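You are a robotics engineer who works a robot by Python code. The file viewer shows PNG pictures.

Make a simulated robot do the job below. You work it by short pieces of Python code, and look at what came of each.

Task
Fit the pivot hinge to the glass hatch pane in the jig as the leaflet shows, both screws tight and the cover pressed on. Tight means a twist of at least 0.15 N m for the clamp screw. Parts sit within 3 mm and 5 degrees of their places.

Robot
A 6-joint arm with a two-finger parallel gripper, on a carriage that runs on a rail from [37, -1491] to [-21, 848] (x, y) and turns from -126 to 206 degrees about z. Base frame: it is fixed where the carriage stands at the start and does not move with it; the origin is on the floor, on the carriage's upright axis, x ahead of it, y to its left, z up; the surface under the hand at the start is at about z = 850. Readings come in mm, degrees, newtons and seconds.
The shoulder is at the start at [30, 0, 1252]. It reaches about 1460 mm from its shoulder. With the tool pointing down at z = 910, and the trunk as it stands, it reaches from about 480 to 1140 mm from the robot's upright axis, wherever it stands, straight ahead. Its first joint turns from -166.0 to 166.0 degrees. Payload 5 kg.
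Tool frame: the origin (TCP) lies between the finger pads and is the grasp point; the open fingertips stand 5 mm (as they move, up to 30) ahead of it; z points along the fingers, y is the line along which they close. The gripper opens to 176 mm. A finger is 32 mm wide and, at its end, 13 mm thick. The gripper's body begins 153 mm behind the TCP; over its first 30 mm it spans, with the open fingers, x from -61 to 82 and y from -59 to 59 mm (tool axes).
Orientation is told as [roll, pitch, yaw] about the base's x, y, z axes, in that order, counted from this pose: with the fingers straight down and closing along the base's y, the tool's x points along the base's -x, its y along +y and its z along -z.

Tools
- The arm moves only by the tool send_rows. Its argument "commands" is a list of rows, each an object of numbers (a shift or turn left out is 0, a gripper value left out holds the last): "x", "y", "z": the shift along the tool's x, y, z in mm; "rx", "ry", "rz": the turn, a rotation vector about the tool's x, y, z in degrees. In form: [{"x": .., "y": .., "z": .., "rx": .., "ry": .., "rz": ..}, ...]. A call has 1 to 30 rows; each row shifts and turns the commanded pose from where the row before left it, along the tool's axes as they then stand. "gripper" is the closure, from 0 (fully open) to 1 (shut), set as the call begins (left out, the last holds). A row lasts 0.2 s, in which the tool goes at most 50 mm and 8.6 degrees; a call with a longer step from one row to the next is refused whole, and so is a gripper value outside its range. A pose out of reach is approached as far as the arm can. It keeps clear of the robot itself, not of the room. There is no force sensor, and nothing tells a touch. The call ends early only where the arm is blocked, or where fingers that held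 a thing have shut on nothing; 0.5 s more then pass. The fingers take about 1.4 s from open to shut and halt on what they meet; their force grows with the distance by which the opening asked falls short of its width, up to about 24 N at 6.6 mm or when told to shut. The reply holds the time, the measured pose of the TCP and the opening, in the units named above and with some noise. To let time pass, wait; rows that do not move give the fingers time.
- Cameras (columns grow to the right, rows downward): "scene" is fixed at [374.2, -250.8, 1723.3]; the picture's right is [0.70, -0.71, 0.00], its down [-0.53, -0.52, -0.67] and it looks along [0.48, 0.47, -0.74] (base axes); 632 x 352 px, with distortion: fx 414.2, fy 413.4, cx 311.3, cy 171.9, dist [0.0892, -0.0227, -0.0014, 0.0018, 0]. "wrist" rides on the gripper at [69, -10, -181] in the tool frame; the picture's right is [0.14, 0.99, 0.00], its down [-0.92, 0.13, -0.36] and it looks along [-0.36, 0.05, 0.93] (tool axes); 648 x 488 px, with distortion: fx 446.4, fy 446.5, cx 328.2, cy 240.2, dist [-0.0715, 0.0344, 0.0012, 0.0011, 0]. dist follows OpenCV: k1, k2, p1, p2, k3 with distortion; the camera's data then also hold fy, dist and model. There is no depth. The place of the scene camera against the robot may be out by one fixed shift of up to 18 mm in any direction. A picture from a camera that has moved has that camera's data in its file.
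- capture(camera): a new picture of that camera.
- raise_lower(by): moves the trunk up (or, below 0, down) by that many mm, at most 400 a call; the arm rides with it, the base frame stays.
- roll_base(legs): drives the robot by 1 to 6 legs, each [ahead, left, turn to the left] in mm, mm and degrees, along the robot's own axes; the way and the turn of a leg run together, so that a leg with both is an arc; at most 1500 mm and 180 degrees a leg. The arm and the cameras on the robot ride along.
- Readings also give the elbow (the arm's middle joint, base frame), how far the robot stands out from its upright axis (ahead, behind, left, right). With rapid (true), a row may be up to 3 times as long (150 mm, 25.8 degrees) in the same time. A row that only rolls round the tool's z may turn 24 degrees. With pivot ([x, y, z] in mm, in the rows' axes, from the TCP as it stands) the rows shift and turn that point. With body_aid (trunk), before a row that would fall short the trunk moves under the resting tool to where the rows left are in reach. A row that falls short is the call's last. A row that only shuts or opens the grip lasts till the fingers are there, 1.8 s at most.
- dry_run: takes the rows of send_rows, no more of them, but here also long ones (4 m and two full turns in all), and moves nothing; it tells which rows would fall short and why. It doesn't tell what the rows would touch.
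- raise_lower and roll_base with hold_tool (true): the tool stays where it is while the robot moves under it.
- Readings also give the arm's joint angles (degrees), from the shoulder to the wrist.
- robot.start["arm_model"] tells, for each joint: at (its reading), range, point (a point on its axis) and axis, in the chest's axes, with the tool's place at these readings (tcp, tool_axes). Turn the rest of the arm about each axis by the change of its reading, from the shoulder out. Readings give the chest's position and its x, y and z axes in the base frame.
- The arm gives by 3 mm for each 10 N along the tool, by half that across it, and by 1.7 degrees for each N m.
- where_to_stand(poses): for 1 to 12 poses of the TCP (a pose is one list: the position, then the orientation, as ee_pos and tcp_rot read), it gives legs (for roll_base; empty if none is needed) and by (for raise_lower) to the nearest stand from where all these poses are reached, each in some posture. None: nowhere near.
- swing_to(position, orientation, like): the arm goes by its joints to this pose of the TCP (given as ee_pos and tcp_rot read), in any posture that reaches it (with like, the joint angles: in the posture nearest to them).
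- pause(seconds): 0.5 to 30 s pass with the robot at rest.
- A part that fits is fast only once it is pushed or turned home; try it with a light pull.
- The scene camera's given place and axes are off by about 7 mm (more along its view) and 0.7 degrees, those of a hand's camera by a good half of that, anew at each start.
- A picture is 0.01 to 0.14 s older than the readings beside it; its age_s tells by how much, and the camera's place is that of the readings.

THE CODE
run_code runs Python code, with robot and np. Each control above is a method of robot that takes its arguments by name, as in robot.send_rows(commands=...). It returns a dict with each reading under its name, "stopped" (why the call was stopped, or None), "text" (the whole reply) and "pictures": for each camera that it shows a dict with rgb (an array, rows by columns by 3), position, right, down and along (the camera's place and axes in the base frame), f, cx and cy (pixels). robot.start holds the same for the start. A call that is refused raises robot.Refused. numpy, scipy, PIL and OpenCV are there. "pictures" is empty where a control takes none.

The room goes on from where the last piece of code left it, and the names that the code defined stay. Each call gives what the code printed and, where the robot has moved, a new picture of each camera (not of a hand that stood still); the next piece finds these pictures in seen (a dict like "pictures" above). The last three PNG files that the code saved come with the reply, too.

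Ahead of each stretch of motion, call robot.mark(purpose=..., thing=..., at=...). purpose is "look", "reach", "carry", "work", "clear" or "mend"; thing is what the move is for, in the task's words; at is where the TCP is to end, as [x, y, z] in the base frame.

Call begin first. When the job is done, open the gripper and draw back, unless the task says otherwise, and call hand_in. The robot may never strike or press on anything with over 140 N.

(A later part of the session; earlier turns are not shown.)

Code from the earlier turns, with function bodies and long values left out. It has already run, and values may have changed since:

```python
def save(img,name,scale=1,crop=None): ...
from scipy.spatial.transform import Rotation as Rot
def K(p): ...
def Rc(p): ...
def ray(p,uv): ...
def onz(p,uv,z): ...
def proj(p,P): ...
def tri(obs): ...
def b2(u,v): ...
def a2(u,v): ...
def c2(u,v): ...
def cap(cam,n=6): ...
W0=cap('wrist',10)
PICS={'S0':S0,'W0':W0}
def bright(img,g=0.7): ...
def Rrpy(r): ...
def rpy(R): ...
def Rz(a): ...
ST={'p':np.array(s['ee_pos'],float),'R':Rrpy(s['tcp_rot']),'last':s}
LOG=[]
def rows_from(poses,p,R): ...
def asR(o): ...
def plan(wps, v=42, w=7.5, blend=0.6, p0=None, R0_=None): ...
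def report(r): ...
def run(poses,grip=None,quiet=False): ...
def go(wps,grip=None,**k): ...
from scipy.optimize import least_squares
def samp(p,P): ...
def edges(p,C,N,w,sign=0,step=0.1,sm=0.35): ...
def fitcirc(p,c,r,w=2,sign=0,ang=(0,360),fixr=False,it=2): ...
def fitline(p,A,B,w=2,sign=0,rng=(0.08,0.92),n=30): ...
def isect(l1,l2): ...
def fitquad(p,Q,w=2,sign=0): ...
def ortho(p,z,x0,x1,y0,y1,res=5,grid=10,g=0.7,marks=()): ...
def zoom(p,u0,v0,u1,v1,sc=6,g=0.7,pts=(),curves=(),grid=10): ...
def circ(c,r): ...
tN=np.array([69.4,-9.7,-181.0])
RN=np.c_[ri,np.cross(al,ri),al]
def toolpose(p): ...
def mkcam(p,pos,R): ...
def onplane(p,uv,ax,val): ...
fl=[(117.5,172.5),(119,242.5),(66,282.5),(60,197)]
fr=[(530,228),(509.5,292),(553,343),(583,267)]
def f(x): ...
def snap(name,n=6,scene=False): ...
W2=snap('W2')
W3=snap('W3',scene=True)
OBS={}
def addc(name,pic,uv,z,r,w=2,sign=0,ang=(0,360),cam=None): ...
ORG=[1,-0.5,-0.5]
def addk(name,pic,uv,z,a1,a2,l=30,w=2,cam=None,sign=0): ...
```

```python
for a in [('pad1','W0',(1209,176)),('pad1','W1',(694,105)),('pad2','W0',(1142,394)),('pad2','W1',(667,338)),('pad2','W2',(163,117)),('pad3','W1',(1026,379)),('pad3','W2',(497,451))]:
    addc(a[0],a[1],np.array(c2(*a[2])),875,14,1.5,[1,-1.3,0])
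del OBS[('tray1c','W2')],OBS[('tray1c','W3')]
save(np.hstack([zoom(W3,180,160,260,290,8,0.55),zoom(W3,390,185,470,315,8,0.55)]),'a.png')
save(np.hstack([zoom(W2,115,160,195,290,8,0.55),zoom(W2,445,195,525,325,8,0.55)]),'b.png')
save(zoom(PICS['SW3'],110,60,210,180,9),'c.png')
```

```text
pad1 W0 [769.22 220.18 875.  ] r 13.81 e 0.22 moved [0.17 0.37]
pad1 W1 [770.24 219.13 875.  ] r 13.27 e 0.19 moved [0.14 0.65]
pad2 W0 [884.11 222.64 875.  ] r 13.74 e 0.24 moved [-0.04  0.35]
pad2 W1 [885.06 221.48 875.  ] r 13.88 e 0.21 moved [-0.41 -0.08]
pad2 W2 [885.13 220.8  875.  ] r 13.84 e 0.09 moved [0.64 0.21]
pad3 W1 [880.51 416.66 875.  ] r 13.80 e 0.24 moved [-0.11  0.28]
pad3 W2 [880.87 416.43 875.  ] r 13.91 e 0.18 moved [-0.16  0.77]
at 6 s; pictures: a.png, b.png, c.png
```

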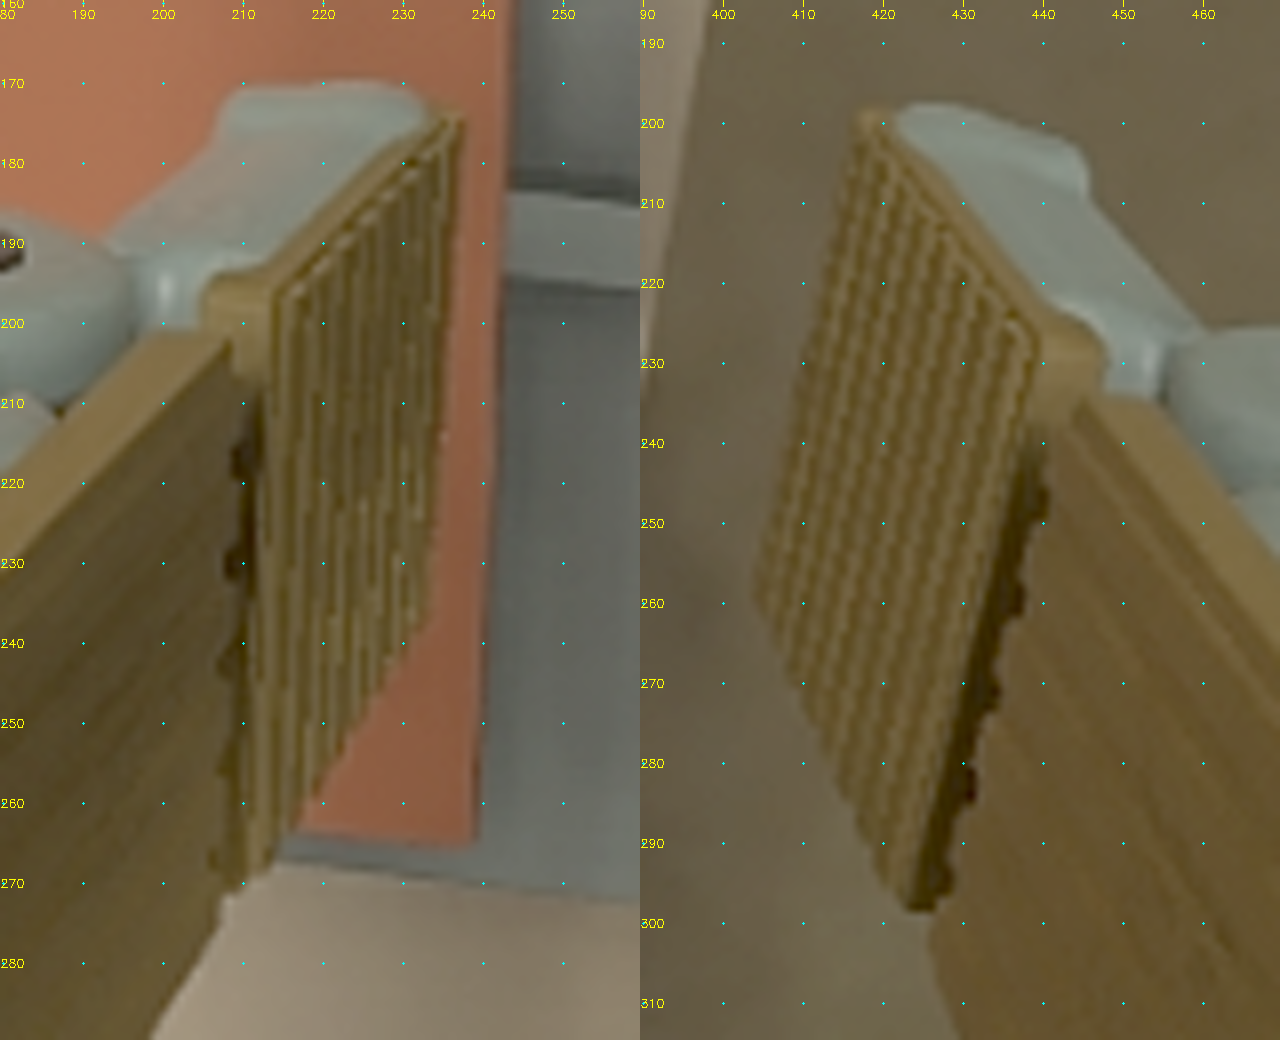

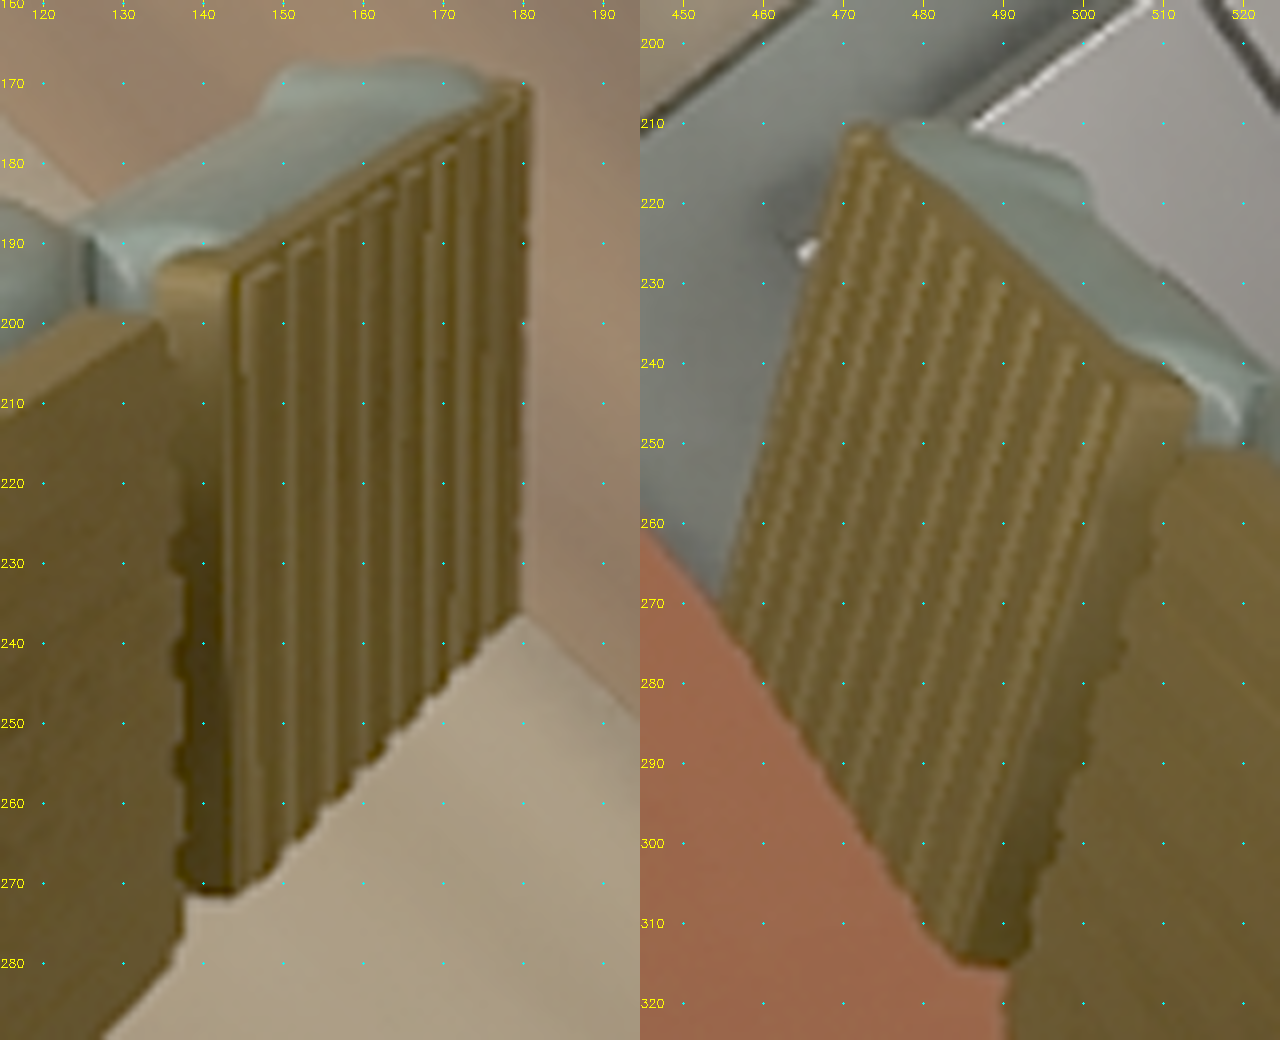

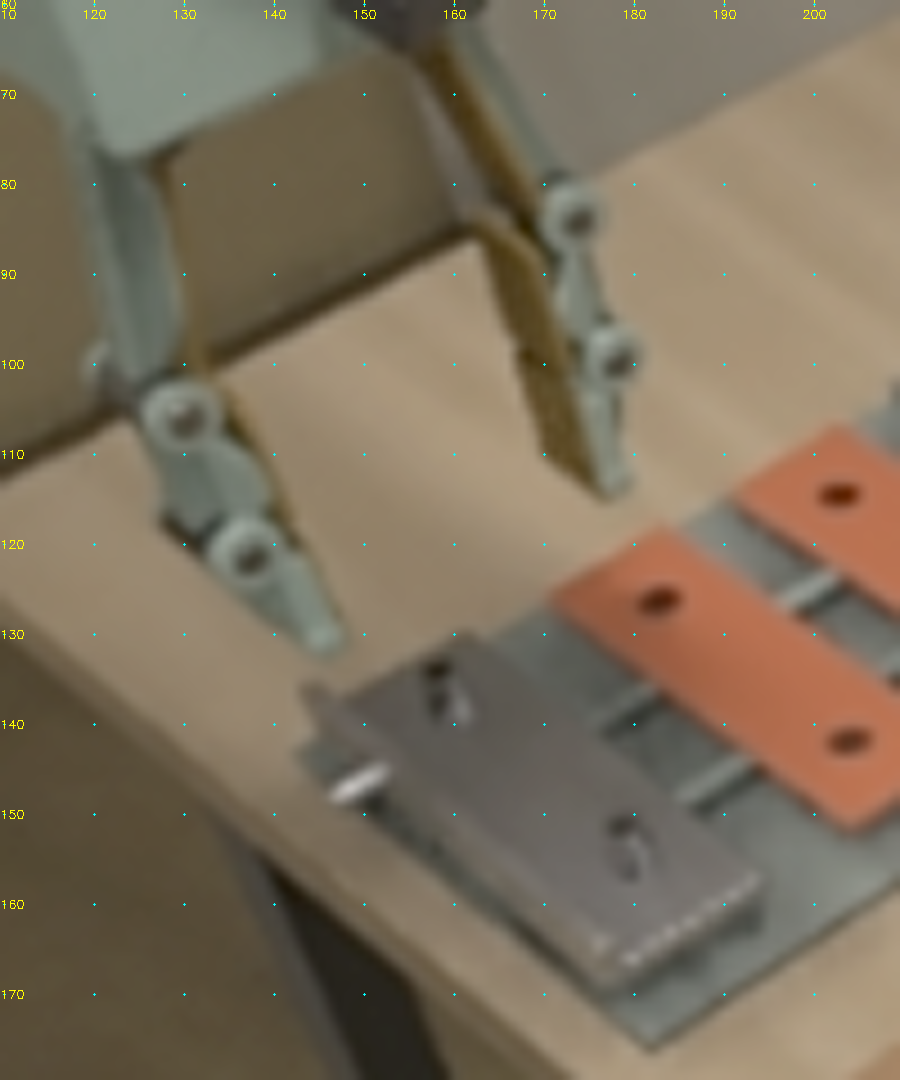

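```python
FING={176.1:fl+fr,131.8:[(181.3,171),(179.7,236.5),(144,271.8),(143.5,193),(470.3,210.5),(454.3,271),(484,315),(506,241)],
84.0:[(237.8,174.5),(233,236.5),(213.5,268),(213.5,195.5),(417,199),(403.5,259.5),(422.5,298),(439.5,225.5)]}
rv=lambda v:Rot.from_rotvec(v,degrees=True).as_matrix()
CAL={'m':np.zeros(6),'d':{}}
def camof(name,m=None,d=None):
    p=PICS[name];m=CAL['m'] if m is None else m;d=CAL['d'].get(name,np.zeros(6)) if d is None else d
    a,R=toolpose(p);R=rv(d[3:])@R;a=a+d[:3]
    q=mkcam(p,a+R@(tN+m[:3]),R@rv(m[3:])@RN);q['tcp']=a;q['Rt']=R;return q
def toolcam(p,m=None):
    m=CAL['m'] if m is None else m
    return mkcam(p,tN+m[:3],rv(m[3:])@RN)
SAMEZ=[['pad1','pad2','pad3'],['g1A','g2A','g2B','g1c1','g1c2','g2c1','g2c2'],['plA','plB'],['dot1','dot2'],['tabR','tabL']]
DIST=[('g2A','g2B',100),('plA','plB',100)]
def BA(usef=True,sp=0.5,sr=0.07,verbose=True):
    names=sorted({k[0] for k in OBS});names=[n for n in names if sum(k[0]==n for k in OBS)>1]
    pics=sorted({k[1] for k in OBS});ops=sorted(FING)
    X0=np.array([tri([(camof(k[1]),v) for k,v in OBS.items() if k[0]==n])[0] for n in names])
    idx={pc:[(i,OBS[(n,pc)]) for i,n in enumerate(names) if (n,pc) in OBS] for pc in pics}
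    nP=len(pics);nF=len(ops)
    def un(x): return x[:6],x[6:6+6*nP].reshape(-1,6),x[6+6*nP:6+6*nP+nF+3],x[6+6*nP+nF+3:].reshape(-1,3)
    def f(x,split=False):
        m,D,F,X=un(x);r=[]
        for pc,d in zip(pics,D):
            if idx[pc]: r.append((proj(camof(pc,m,d),X[[i for i,_ in idx[pc]]]).reshape(-1,2)-np.array([u for _,u in idx[pc]])).ravel()/0.25)
        r=np.concatenate(r);rf=[]
        q=toolcam(W0,m);hw,pl,dw=F[:3]
        for op,z in zip(ops,F[3:]):
            y=(op+dw)/2;P=[[hw,-y,z],[-hw,-y,z],[-hw,-y,z-pl],[hw,-y,z-pl],[hw,y,z],[-hw,y,z],[-hw,y,z-pl],[hw,y,z-pl]]
            rf.append(np.nan_to_num((proj(q,P)-np.array(FING[op])).ravel())/(0.7 if usef else 70))
        rf=np.concatenate(rf);ex=[]
        for g in SAMEZ:
            z=np.array([X[names.index(n),2] for n in g if n in names]);ex+=list((z-z.mean())/0.2)
        for a,b,l in DIST: ex.append((np.linalg.norm(X[names.index(a)]-X[names.index(b)])-l)/0.3)
        if split: return r,rf,np.array(ex)
        return np.r_[r,rf,ex,m[:3]/[3,3,4],m[3:]/0.35,(D/[sp,sp,sp,sr,sr,sr]).ravel(),dw/1.0]
    x0=np.r_[CAL['m'],np.concatenate([CAL['d'].get(pc,np.zeros(6)) for pc in pics]),15.5,42,0,[30-25*(o/176)**2 for o in ops],X0.ravel()]
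    o=least_squares(f,x0,loss='soft_l1',f_scale=2,max_nfev=40);m,D,F,X=un(o.x)
    sd=np.sqrt(np.diag(np.linalg.pinv(o.jac.T@o.jac)))
    r,rf,ex=f(o.x,True)
    print('mount',m,'sd',sd[:6],'rms px',r.std()*0.25,'finger',rf.std()*0.7,'hw,pl,dw',F[:3],'tips',dict(zip(ops,F[3:].round(2).tolist())))
    if verbose:
        for pc,d in zip(pics,D): print(pc,d)
        for n,x in zip(names,X): print(n,x,end='; ')
        print()
    CAL['m']=m;CAL['d'].update(dict(zip(pics,D)));CAL['X']=dict(zip(names,X));CAL['F']=F
BA(False);BA(True)
```

```text
mount [-2.73  2.2  -0.04 -0.05  0.12  0.06] sd [1.37 1.12 4.   0.08 0.14 0.16] rms px 0.12412007263321212 finger 0.02077128318988368 hw,pl,dw [15.78 41.52  0.01] tips {84.0: 23.16, 131.8: 14.19, 176.1: -1.47}
W0 [ 0.02 -0.27 -0.02 -0.03 -0.   -0.  ]
W1 [-0.5   0.2   0.12  0.07  0.04  0.01]
W2 [ 1.16  0.43 -0.26 -0.01 -0.06  0.03]
W3 [-0.35 -0.36  0.16 -0.01  0.01 -0.05]
dot1 [768.49 110.04 860.19]; dot2 [849.15 540.98 860.1 ]; g1A [787.82 582.45 871.09]; g1c1 [763.71 550.8  871.06]; g1c2 [813.68 552.08 871.05]; g2A [865.28 583.05 871.08]; g2B [860.01 682.94 871.09]; g2c1 [841.83 550.75 871.04]; g2c2 [891.98 553.39 870.99]; jigNL [690.08 471.72 863.9 ]; pad1 [771.29 222.29 875.35]; pad2 [886.01 224.47 875.35]; pad3 [881.73 419.73 875.35]; plA [933.3  580.93 877.31]; plB [931.12 680.91 877.31]; tabL [810.47 485.57 860.43]; tabR [818.07 151.43 860.39]; tray2c [832.25 118.29 860.2 ]; washerA [753.09  22.92 861.33]; 
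mount [-4.34  2.42 -0.02 -0.06  0.45 -0.04] sd [0.44 0.3  4.   0.07 0.11 0.06] rms px 0.13385358777575504 finger 1.1999820684032467 hw,pl,dw [15.7  41.9   1.53] tips {84.0: 23.4, 131.8: 15.03, 176.1: -0.44}
W0 [ 0.42 -0.31  0.01 -0.03 -0.05 -0.02]
W1 [-0.29  0.22  0.05  0.05  0.02 -0.01]
W2 [ 0.83  0.45  0.05  0.05 -0.08  0.01]
W3 [-1.13 -0.35 -0.11  0.    0.05 -0.1 ]
dot1 [767.83 110.25 860.21]; dot2 [847.87 540.95 860.1 ]; g1A [786.59 582.41 870.8 ]; g1c1 [762.55 550.77 870.79]; g1c2 [812.5  552.08 870.77]; g2A [863.97 583.01 870.78]; g2B [858.43 682.72 870.74]; g2c1 [840.63 550.77 870.75]; g2c2 [890.72 553.43 870.7 ]; jigNL [689.11 471.48 864.86]; pad1 [770.55 222.53 875.31]; pad2 [885.25 224.72 875.28]; pad3 [880.64 419.89 875.28]; plA [931.99 581.04 876.59]; plB [929.61 680.91 876.52]; tabL [809.31 485.62 860.42]; tabR [817.35 151.69 860.37]; tray2c [831.57 118.58 860.04]; washerA [752.56  23.11 861.54];
at 6 s; pictures: none, as the robot has not moved
```

```python
import inspect
MZ=5.3
_camof=camof;_toolcam=toolcam
def camof(name,m=None,d=None):
    m=(CAL['m'] if m is None else m).copy();m[2]=MZ;return _camof(name,m,d)
def toolcam(p,m=None):
    m=(CAL['m'] if m is None else m).copy();m[2]=MZ;return _toolcam(p,m)
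BA(True)
q=toolcam(W0)
for op,uv in FING.items():
    for sgn,u in ((-1,uv[:4]),(1,uv[4:])):
        def f(x):
            P=[[x[0]+15.7,x[1],x[2]],[x[0]-15.7,x[1],x[2]],[x[0]-15.7,x[1]+x[3],x[2]-41.9],[x[0]+15.7,x[1]+x[3],x[2]-41.9]]
            return np.r_[(proj(q,P)-np.array(u)).ravel(),x[0]/0.3]
        o=least_squares(f,[0,sgn*op/2,20,0]);print(op,sgn,o.x,o.fun)
C1,C2,C3=camof('W1'),camof('W2'),camof('W3')
save(ortho(C3,871.5,650,830,530,730,6),'a.png')
save(np.vstack([ortho(C1,863,680,790,265,480,6),ortho(C2,863,680,790,265,480,6)]),'b.png')
```

```text
mount [-4.34  2.42  0.   -0.06  0.45 -0.04] sd [0.44 0.3  4.   0.07 0.11 0.06] rms px 0.13379395048554815 finger 1.1998803555804005 hw,pl,dw [15.7  41.9   1.53] tips {84.0: 28.72, 131.8: 20.35, 176.1: 4.87}
W0 [ 0.41 -0.3   0.01 -0.03 -0.05 -0.02]
W1 [-0.28  0.22  0.05  0.05  0.02 -0.01]
W2 [ 0.83  0.44  0.04  0.05 -0.08  0.01]
W3 [-1.13 -0.34 -0.1   0.    0.05 -0.1 ]
dot1 [767.83 110.24 854.89]; dot2 [847.87 540.94 854.79]; g1A [786.59 582.4  865.48]; g1c1 [762.55 550.76 865.47]; g1c2 [812.51 552.07 865.46]; g2A [863.97 583.   865.47]; g2B [858.43 682.71 865.43]; g2c1 [840.63 550.76 865.43]; g2c2 [890.73 553.42 865.38]; jigNL [689.12 471.47 859.55]; pad1 [770.55 222.53 869.99]; pad2 [885.26 224.71 869.96]; pad3 [880.64 419.88 869.96]; plA [931.99 581.03 871.27]; plB [929.61 680.9  871.21]; tabL [809.31 485.61 855.11]; tabR [817.35 151.68 855.06]; tray2c [831.57 118.57 854.72]; washerA [752.56  23.1  856.23]; 
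176.1 -1 [ -0.1  -88.42   5.15  -0.77] [ 0.09 -1.21  0.24 -1.29  0.14  0.72 -0.33  0.9  -0.34]
176.1 1 [-0.07 88.15  4.55  0.56] [-0.06 -0.8   0.24 -0.45  0.65  0.72 -0.7   0.05 -0.25]
131.8 -1 [ -0.05 -66.37  20.81  -0.99] [ 0.22 -0.86  0.04 -1.21 -0.1   0.57 -0.09  0.9  -0.17]
131.8 1 [-0.02 66.33 20.67  0.8 ] [ 0.1  -1.12  0.09 -0.21 -0.   -0.12 -0.14  1.11 -0.07]
84.0 -1 [ -0.23 -42.79  30.84  -0.77] [ 0.07 -1.86  0.41 -1.7  -2.14  1.89  1.76  0.14 -0.78]
84.0 1 [-0.04 42.54 28.58  0.86] [-0.06 -1.21  0.4  -1.25 -0.27  0.46  0.01  1.35 -0.14]
at 6 s; pictures: a.png, b.png
```

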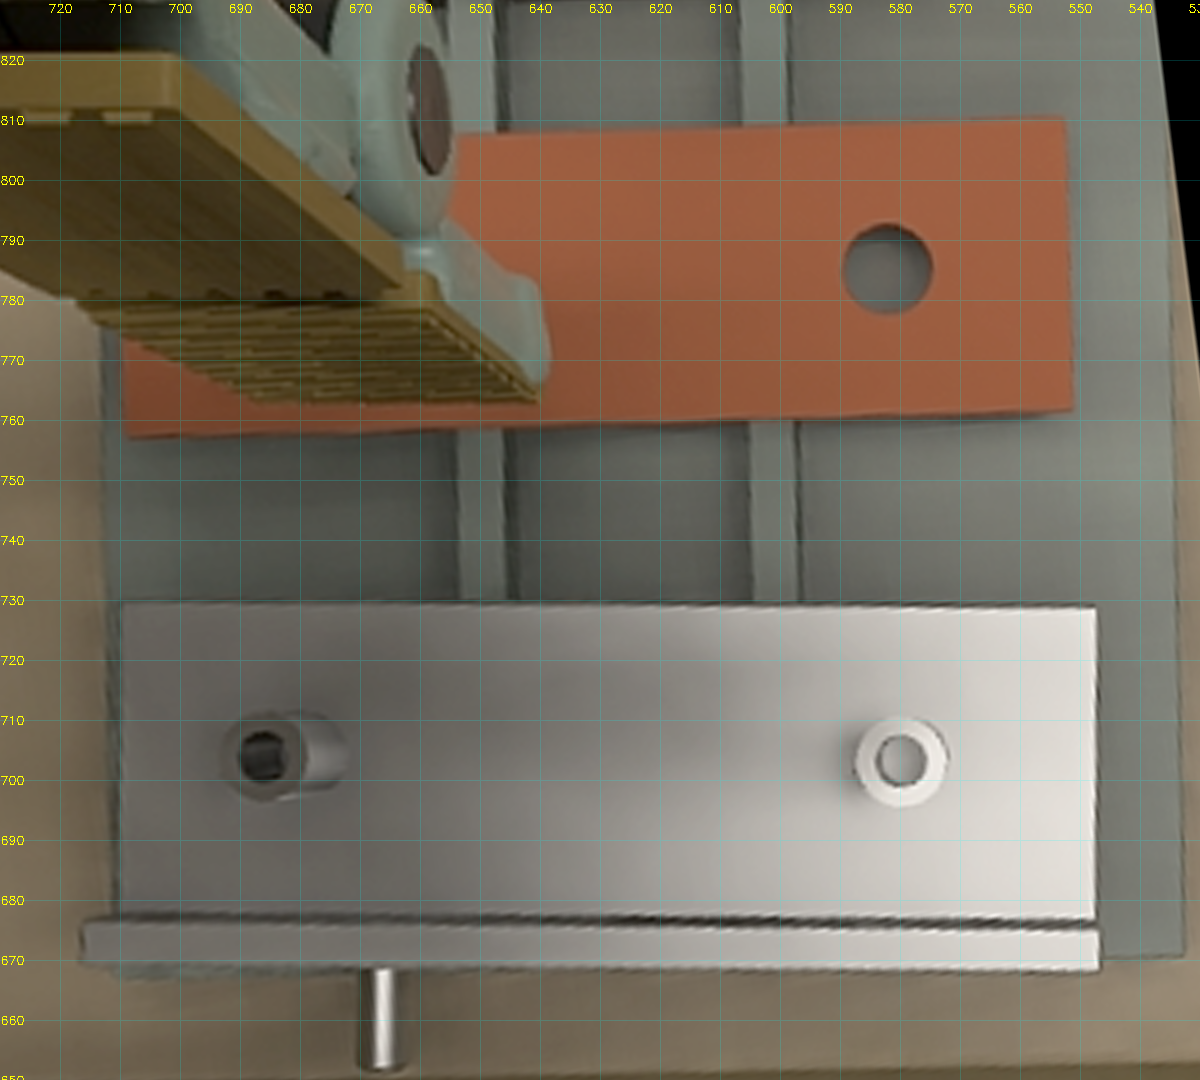

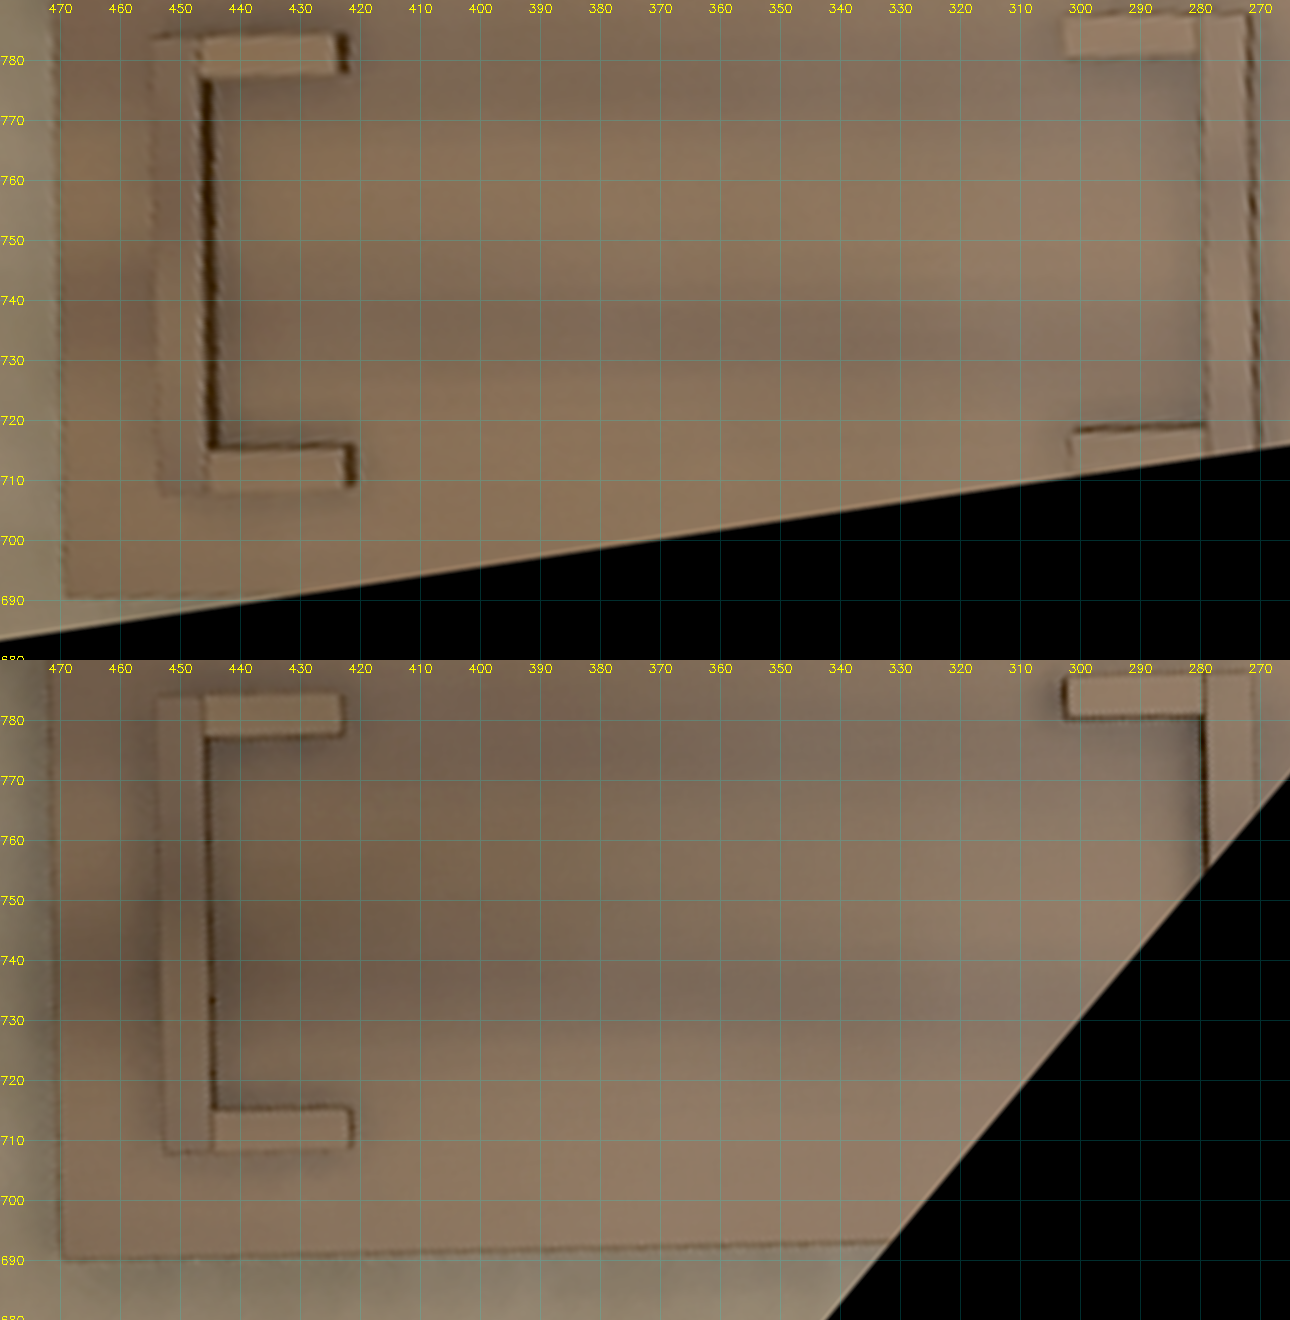

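```python
z=869.5
L1=fitline(C3,[729.3,547,z],[730,711,z]);L2=fitline(C3,[729,547,z],[678,547.3,z]);L3=fitline(C3,[729,710.8,z],[678,711.3,z],1.5)
L4=fitline(C3,[669.3,547.5,880.5],[670.5,711,880.5],1.5)
for l in (L1,L2,L3,L4):print(l)
print(fitcirc(C3,[703.3,579,889.8],4,1,1),fitcirc(C3,[703.3,579,889.8],7,1,-1),fitcirc(C3,[704.3,679,889.8],4,1,1))
def tip(op): return np.interp(op,[0,14,25,46,60,84,108,131.8,150,165,176.1],[27.4,28.8,29.5,30.1,30.0,28.6,25.4,20.35,15.0,9.6,4.9])
OFF=np.array([-1.8,1.6,0.6])  # measured minus commanded
r=go([(np.array([700,627.5,925])-OFF,[0,0,89.6]),(np.array([700,627.5,894])-OFF,None,14)],grip=0.56,v=32)
W4=snap('W4',scene=True);C4=camof('W4')
save(ortho(C4,869.5,650,830,530,730,6),'a.png');save(zoom(PICS['SW4'],130,100,220,190,9),'b.png')
```

```text
(array([728.61, 547.  , 869.5 ]), array([729.68, 711.  , 869.5 ]), np.float64(0.0707289128535995))
(array([729.  , 547.15, 869.5 ]), array([678.  , 547.48, 869.5 ]), np.float64(0.024846973662458506))
(array([729.  , 710.49, 869.5 ]), array([678.  , 710.97, 869.5 ]), np.float64(0.08045176331404356))
(array([669.55, 547.5 , 880.5 ]), array([670.44, 711.  , 880.5 ]), np.float64(0.054287477160163494))
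(array([703.51, 579.06, 889.8 ]), np.float64(4.147005101390017), np.float64(0.04444875394955483)) (array([703.36, 579.07, 889.8 ]), np.float64(6.928603069144498), np.float64(0.06987725407696121)) (array([704.15, 679.03, 889.8 ]), np.float64(3.9735350201640025), np.float64(0.0835439432101237))
t 7.8 cmd [701.8 625.9 893.4] [ 0.   0.  89.6] | meas [700.9, 627.0, 892.9] [0.1, 0.2, 89.5] grip 77.1 J [-28.3, 50.3, 0.0, 104.6, -0.2, 25.3, -61.3]  
W4 cam-derived TCP [700.13 627.73 893.57] [ 0.16  0.05 89.56] minus cmd [-1.67  1.83  0.17] [-0.05  0.16 -0.04]
at 8 s; pictures: scene, wrist, a.png, b.png
```

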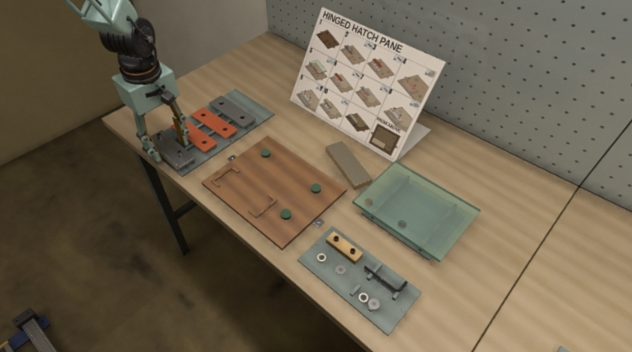

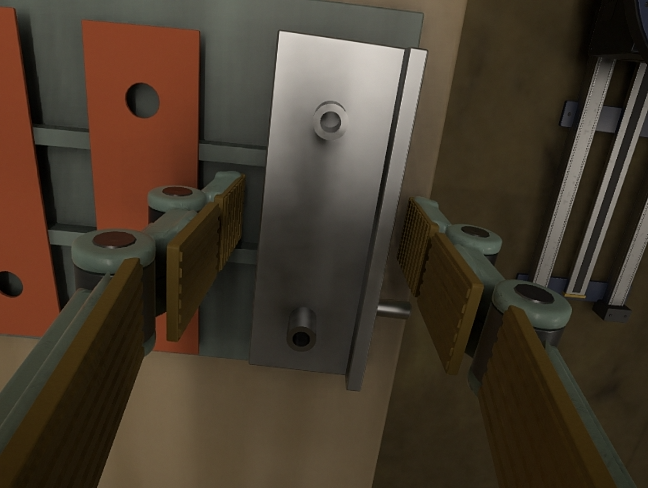

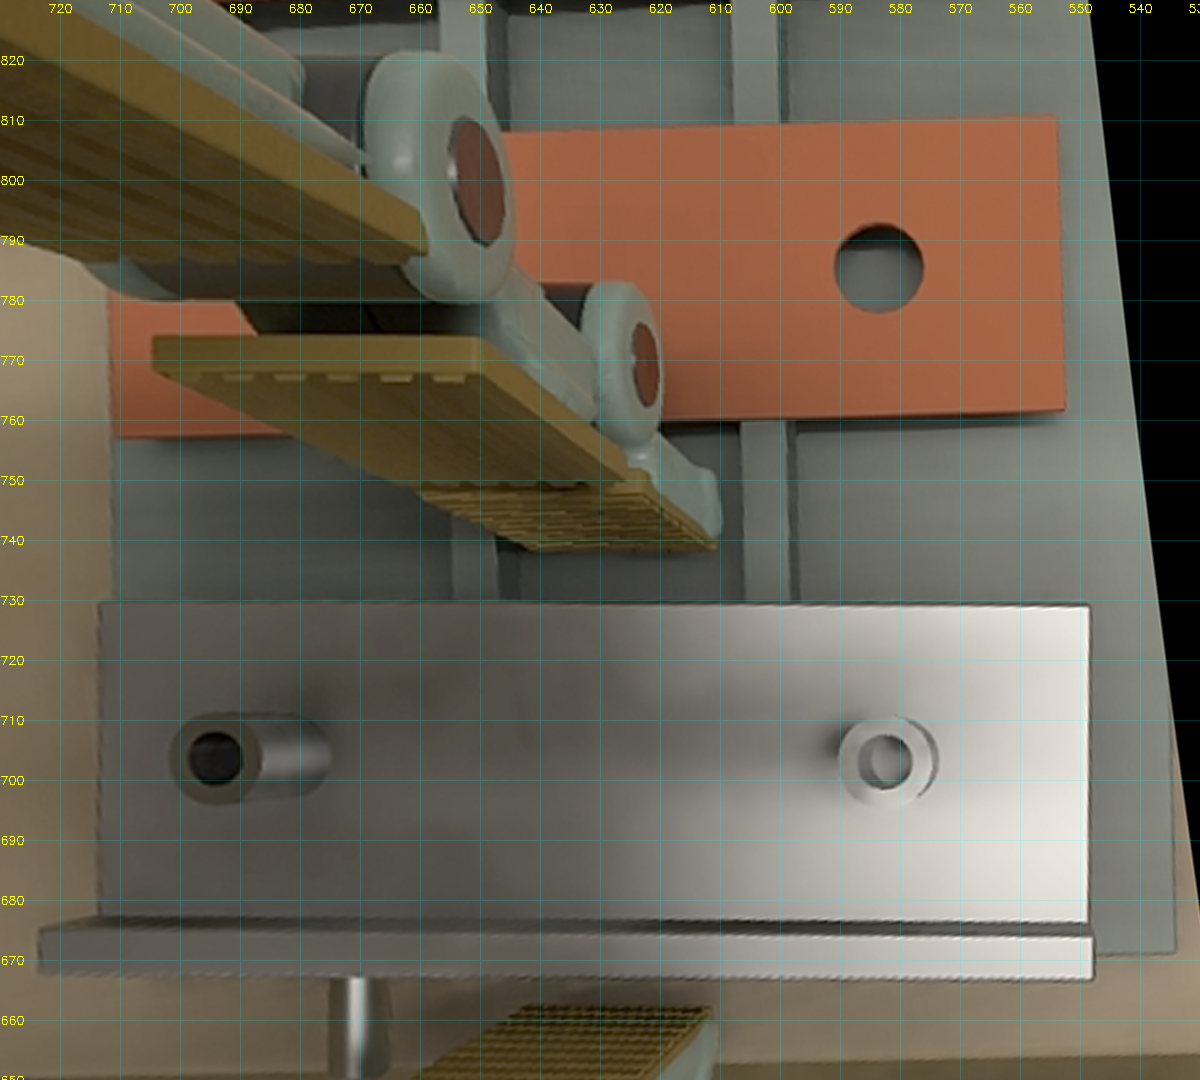

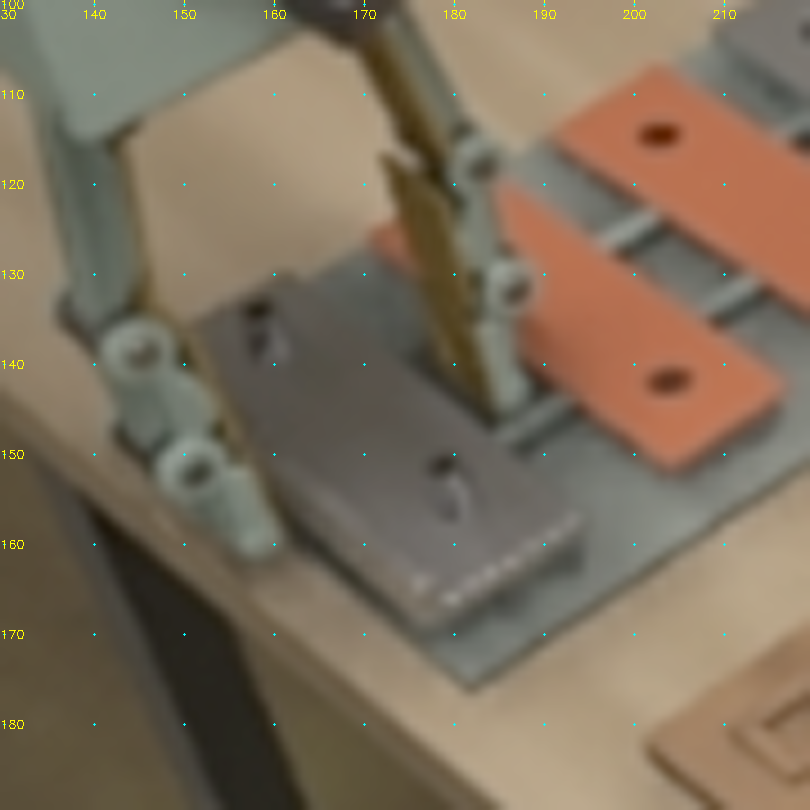

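```python
def auto(name,pic,X,kind,*a,**k):
    c=camof(pic);uv=proj(c,X)
    (addc if kind=='c' else addk)(name,pic,uv,X[2],*a,cam=c,**k)
CAL['d']['W4']=np.array([0,-1.5,0,0,0,0.])
X=CAL['X']
auto('g1A','W4',X['g1A'],'c',7.5,1.5,ORG);auto('g1c1','W4',X['g1c1'],'k',1.5,91.5,sign=ORG);auto('g1c2','W4',X['g1c2'],'k',181.5,91.5,sign=ORG)
for pc in ('W3','W4'):
    auto('hA',pc,[703.5,579.06,889.8],'c',4,1,1);auto('hB',pc,[704.15,679.03,889.8],'c',4,1,1)
    auto('hc1',pc,[728.6,547.15,869.5],'k',179.6,89.6,sign=[1,1,1]);auto('hc2',pc,[729.7,710.5,869.5],'k',179.6,269.6,sign=[1,0,1],w=1.2)
    auto('hl1',pc,[669.55,547.6,880.5],'k',-0.4,89.6,(6,30),sign=[1,1,1]);auto('hl2',pc,[670.44,711,880.5],'k',-0.4,269.6,(6,30),w=1.2)
for pc in ('W2','W3','W4'): auto('g1c3',pc,[758.3,712.7,865.4],'k',1.5,271.5,(15,25),sign=ORG)
SAMEZ[1].append('g1c3');SAMEZ+=[['hA','hB'],['hc1','hc2'],['hl1','hl2']];DIST.append(('hA','hB',100))
BA(True,sp=0.7,sr=0.1)
save(zoom(W4,170,10,440,210,5),'a.png');save(zoom(W4,170,210,440,400,5,0.55),'b.png')
```

```text
g1A W4 [786.83 582.4  865.48] r 7.54 e 0.03 moved [-0.52 -0.06]
g1c1 W4 [762.64 550.64 865.47] e 0.02 0.01 moved [-0.19 -0.34]
g1c2 W4 [812.95 552.09 865.46] e 0.02 0.02 moved [-1.05 -0.07]
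hA W3 [703.51 579.06 889.8 ] r 4.15 e 0.04 moved [-0.02  0.  ]
hB W3 [704.15 679.03 889.8 ] r 3.97 e 0.08 moved [0. 0.]
hc1 W3 [728.64 547.17 869.5 ] e 0.04 0.03 moved [-0.06  0.03]
hc2 W3 [729.61 710.61 869.5 ] e 0.07 0.06 moved [0.11 0.14]
hl1 W3 [669.52 547.54 880.5 ] e 0.04 0.03 moved [ 0.07 -0.09]
hl2 W3 [670.76 711.18 880.5 ] e 0.06 0.10 moved [-0.47  0.16]
hA W4 [703.41 578.99 889.8 ] r 4.15 e 0.03 moved [ 0.26 -0.15]
hB W4 [703.93 679.21 889.8 ] r 4.11 e 0.04 moved [0.42 0.38]
hc1 W4 [728.81 547.05 869.5 ] e 0.01 0.03 moved [-0.49 -0.34]
hc2 W4 [729.37 711.   869.5 ] e 0.10 0.04 moved [0.55 0.84]
hl1 W4 [669.18 547.36 880.5 ] e 0.00 0.06 moved [ 1.04 -0.49]
hl2 W4 [669.6  713.38 880.5 ] e 0.06 0.12 moved [0.86 3.81]
g1c3 W2 [759.84 711.24 865.4 ] e 0.30 0.33 moved [-1.94 -0.07]
g1c3 W3 [757.94 712.34 865.4 ] e 0.06 0.02 moved [ 0.5  -0.36]
g1c3 W4 [757.85 712.38 865.4 ] e 0.02 0.02 moved [ 0.84 -0.39]
mount [-4.28  2.15  0.   -0.12  0.44 -0.08] sd [0.44 0.33 4.   0.08 0.1  0.06] rms px 0.18070516267884995 finger 1.1970139936316555 hw,pl,dw [15.72 41.92  1.63] tips {84.0: 28.87, 131.8: 20.48, 176.1: 4.96}
W0 [ 0.6  -0.35  0.03 -0.03 -0.09 -0.01]
W1 [-0.24  0.27  0.08  0.06  0.02  0.03]
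W2 [ 0.87  0.5   0.32  0.07 -0.07  0.07]
W3 [-1.29  0.24 -0.07  0.02  0.04 -0.14]
W4 [-0.11 -0.7  -0.36  0.05  0.04 -0.17]
dot1 [768.05 110.46 854.83]; dot2 [847.59 541.57 854.74]; g1A [786.35 582.95 865.53]; g1c1 [762.23 551.32 865.47]; g1c2 [812.29 552.66 865.5 ]; g1c3 [757.9  712.85 865.37]; g2A [863.66 583.62 865.5 ]; g2B [858.08 683.34 865.5 ]; g2c1 [840.35 551.37 865.45]; g2c2 [890.42 554.06 865.41]; hA [703.26 579.66 890.04]; hB [703.97 679.6  890.03]; hc1 [728.38 547.85 870.35]; hc2 [729.32 710.85 870.35]; hl1 [670.34 548.68 887.35]; hl2 [671.22 708.49 887.38]; jigNL [688.82 471.68 859.67]; pad1 [770.64 222.77 869.96]; pad2 [885.42 225.14 869.92]; pad3 [880.54 420.38 869.93]; plA [931.5  581.43 871.84]; plB [928.9  681.28 871.79]; tabL [809.07 486.1  855.06]; tabR [817.54 151.97 855.  ]; tray2c [831.8  118.87 854.55]; washerA [752.86  23.27 855.9 ];
at 8 s; pictures: a.png, b.png
```

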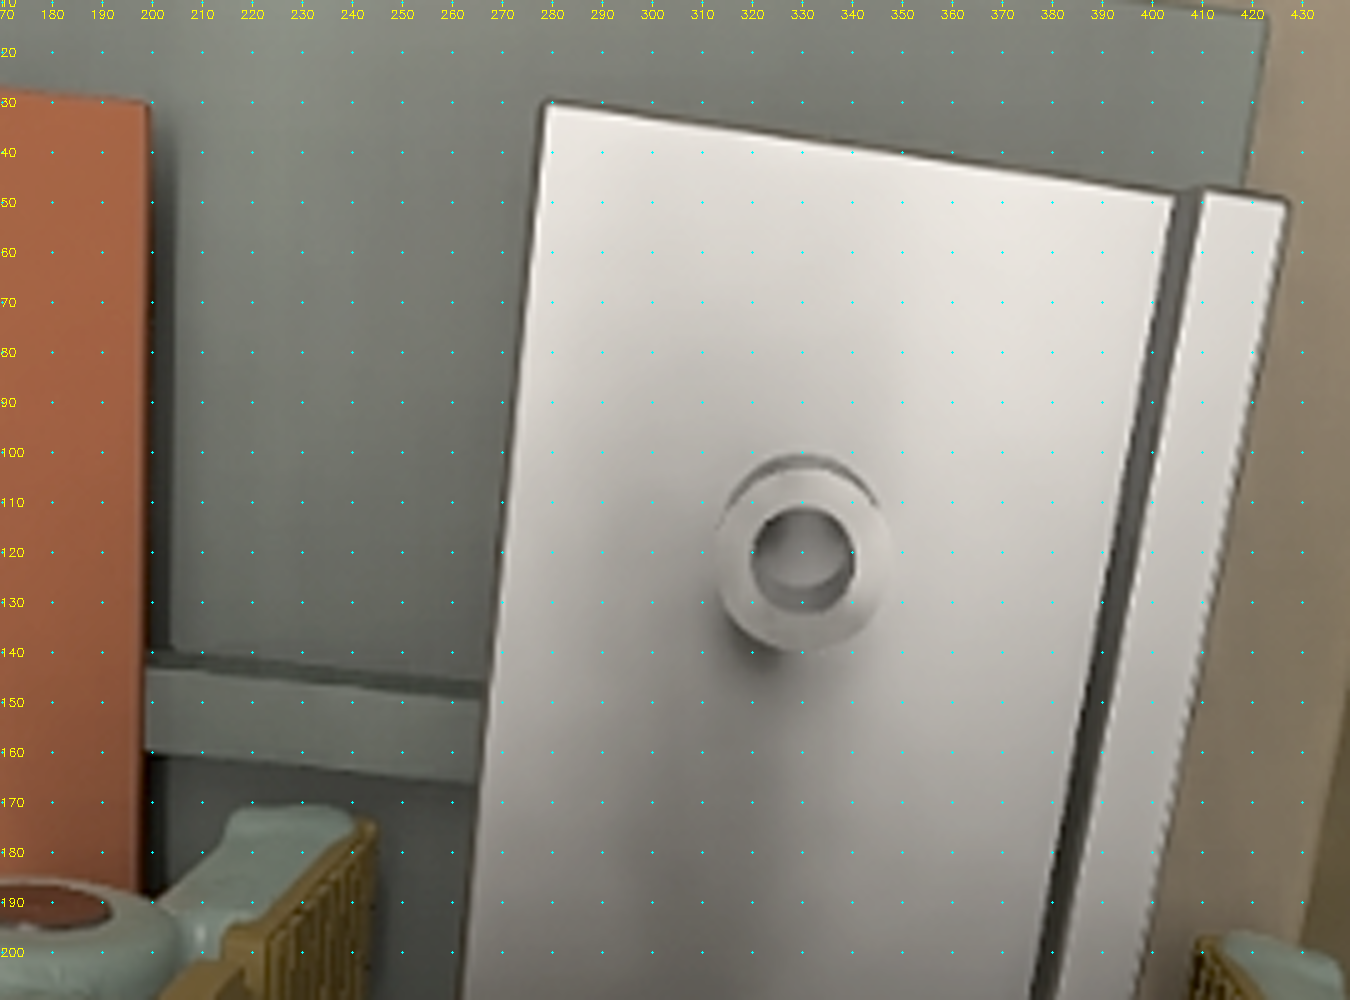

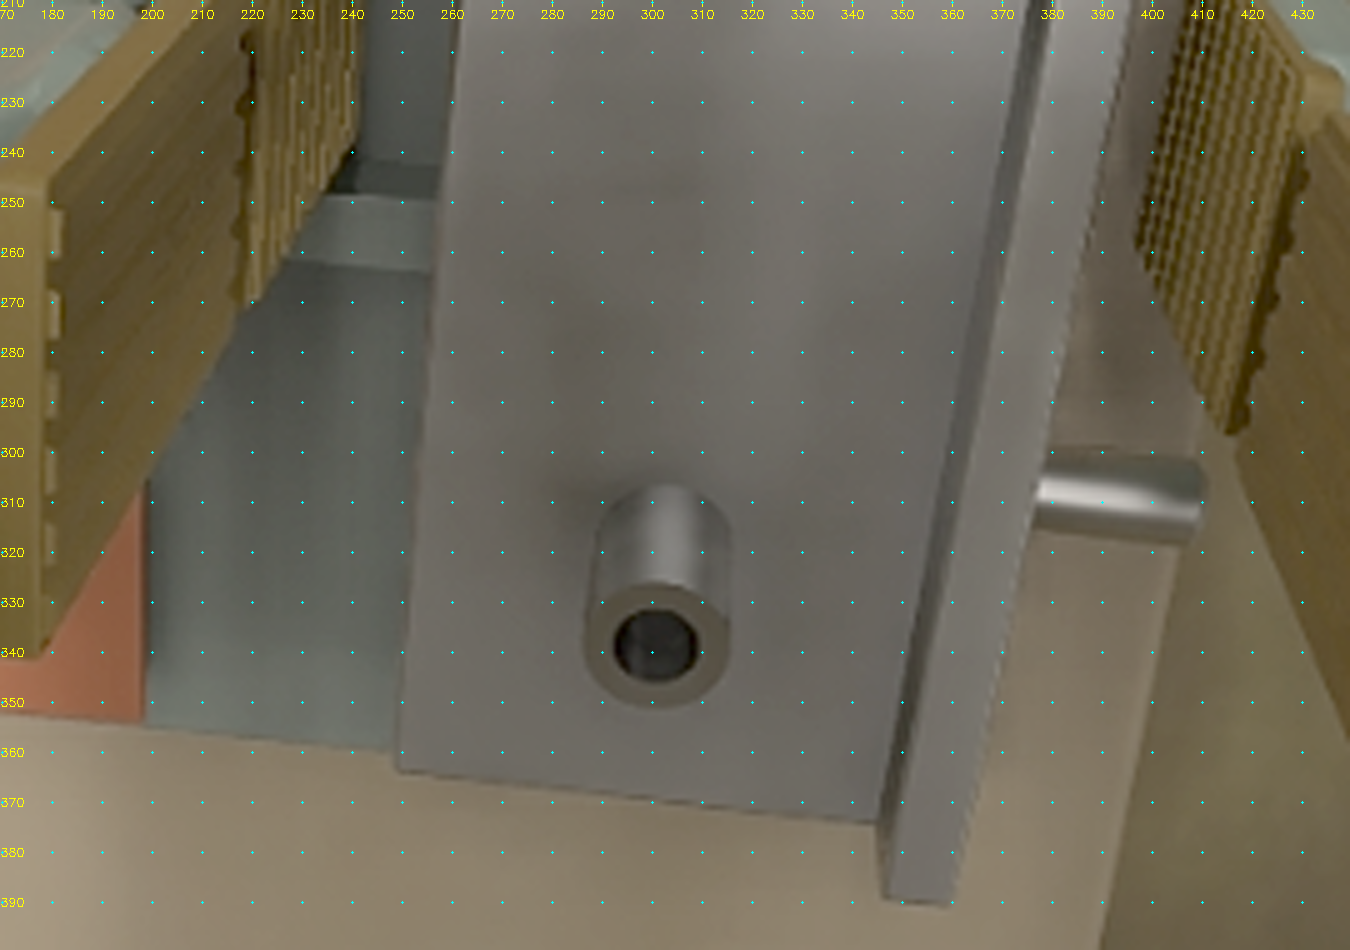

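```python
def grip(g,n=1): return run([(ST['p'],ST['R'])]*n,grip=g)
r=grip(1.0)
W5=snap('W5',4)
def inhand(p,P,r,w=1.5,sign=0,ang=(0,360),fixr=False):
    return fitcirc(toolcam(p),P,r,w,sign,ang,fixr)
C4=camof('W4');hA=C4['Rt'].T@(CAL['X']['hA']-C4['tcp']);hB=C4['Rt'].T@(CAL['X']['hB']-C4['tcp']);print(hA,hB)
print(inhand(W5,hA,4.1,1.5,1),inhand(W5,hB,4.1,1.5,1))
assert 54<r['grip_width']<62
robot.mark(purpose='carry',thing='pivot hinge body',at=[748,361,890])
r=go([(np.array([700,627.5,945])-OFF,None,22),(np.array([748,361,945])-OFF,[0,0,91.2]),(np.array([748,361,901])-OFF,None,20)],v=40)
W6=snap('W6',scene=True);C6=camof('W6')
print(inhand(W6,hA,4.1,1.5,1),inhand(W6,hB,4.1,1.5,1))
save(ortho(C6,863.5,680,800,260,480,6),'a.png');save(zoom(PICS['SW6'],195,140,300,235,9),'b.png')
```

```text
t 8.9 cmd [701.8 625.9 893.4] [ 0.   0.  89.6] | meas [700.7, 627.0, 893.1] [0.0, 0.1, 89.5] grip 59.9 J [-28.3, 50.2, 0.0, 104.7, -0.3, 25.2, -61.2]  
W5 cam-derived TCP [700.02 627.68 893.68] [ 0.07  0.03 89.55] minus cmd [-1.78  1.78  0.28] [-0.03  0.07 -0.05]
[47.32 -3.75  3.16] [-52.62  -3.4    3.17]
(array([47.34, -4.21,  3.16]), np.float64(4.143291247801615), np.float64(0.022422258220104574)) (array([-52.47,  -4.02,   3.17]), np.float64(4.095141446643124), np.float64(0.034498172239881164))
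t 12.0 cmd [749.8 359.4 900.4] [ 0.   0.  91.2] | meas [750.3, 360.3, 901.6] [0.1, 0.1, 91.5] grip 59.9 J [-7.7, 48.1, 0.0, 109.7, -0.4, 22.3, -83.4]  
W6 cam-derived TCP [748.35 361.64 900.56] [ 0.09  0.13 91.37] minus cmd [-1.45  2.24  0.16] [-0.13  0.09  0.17]
(array([47.35, -4.24,  3.16]), np.float64(4.123925597209647), np.float64(0.025467422480820012)) (array([-52.48,  -4.03,   3.17]), np.float64(4.0755751486967045), np.float64(0.03347176146133357))
at 12 s; pictures: scene, wrist, a.png, b.png
```

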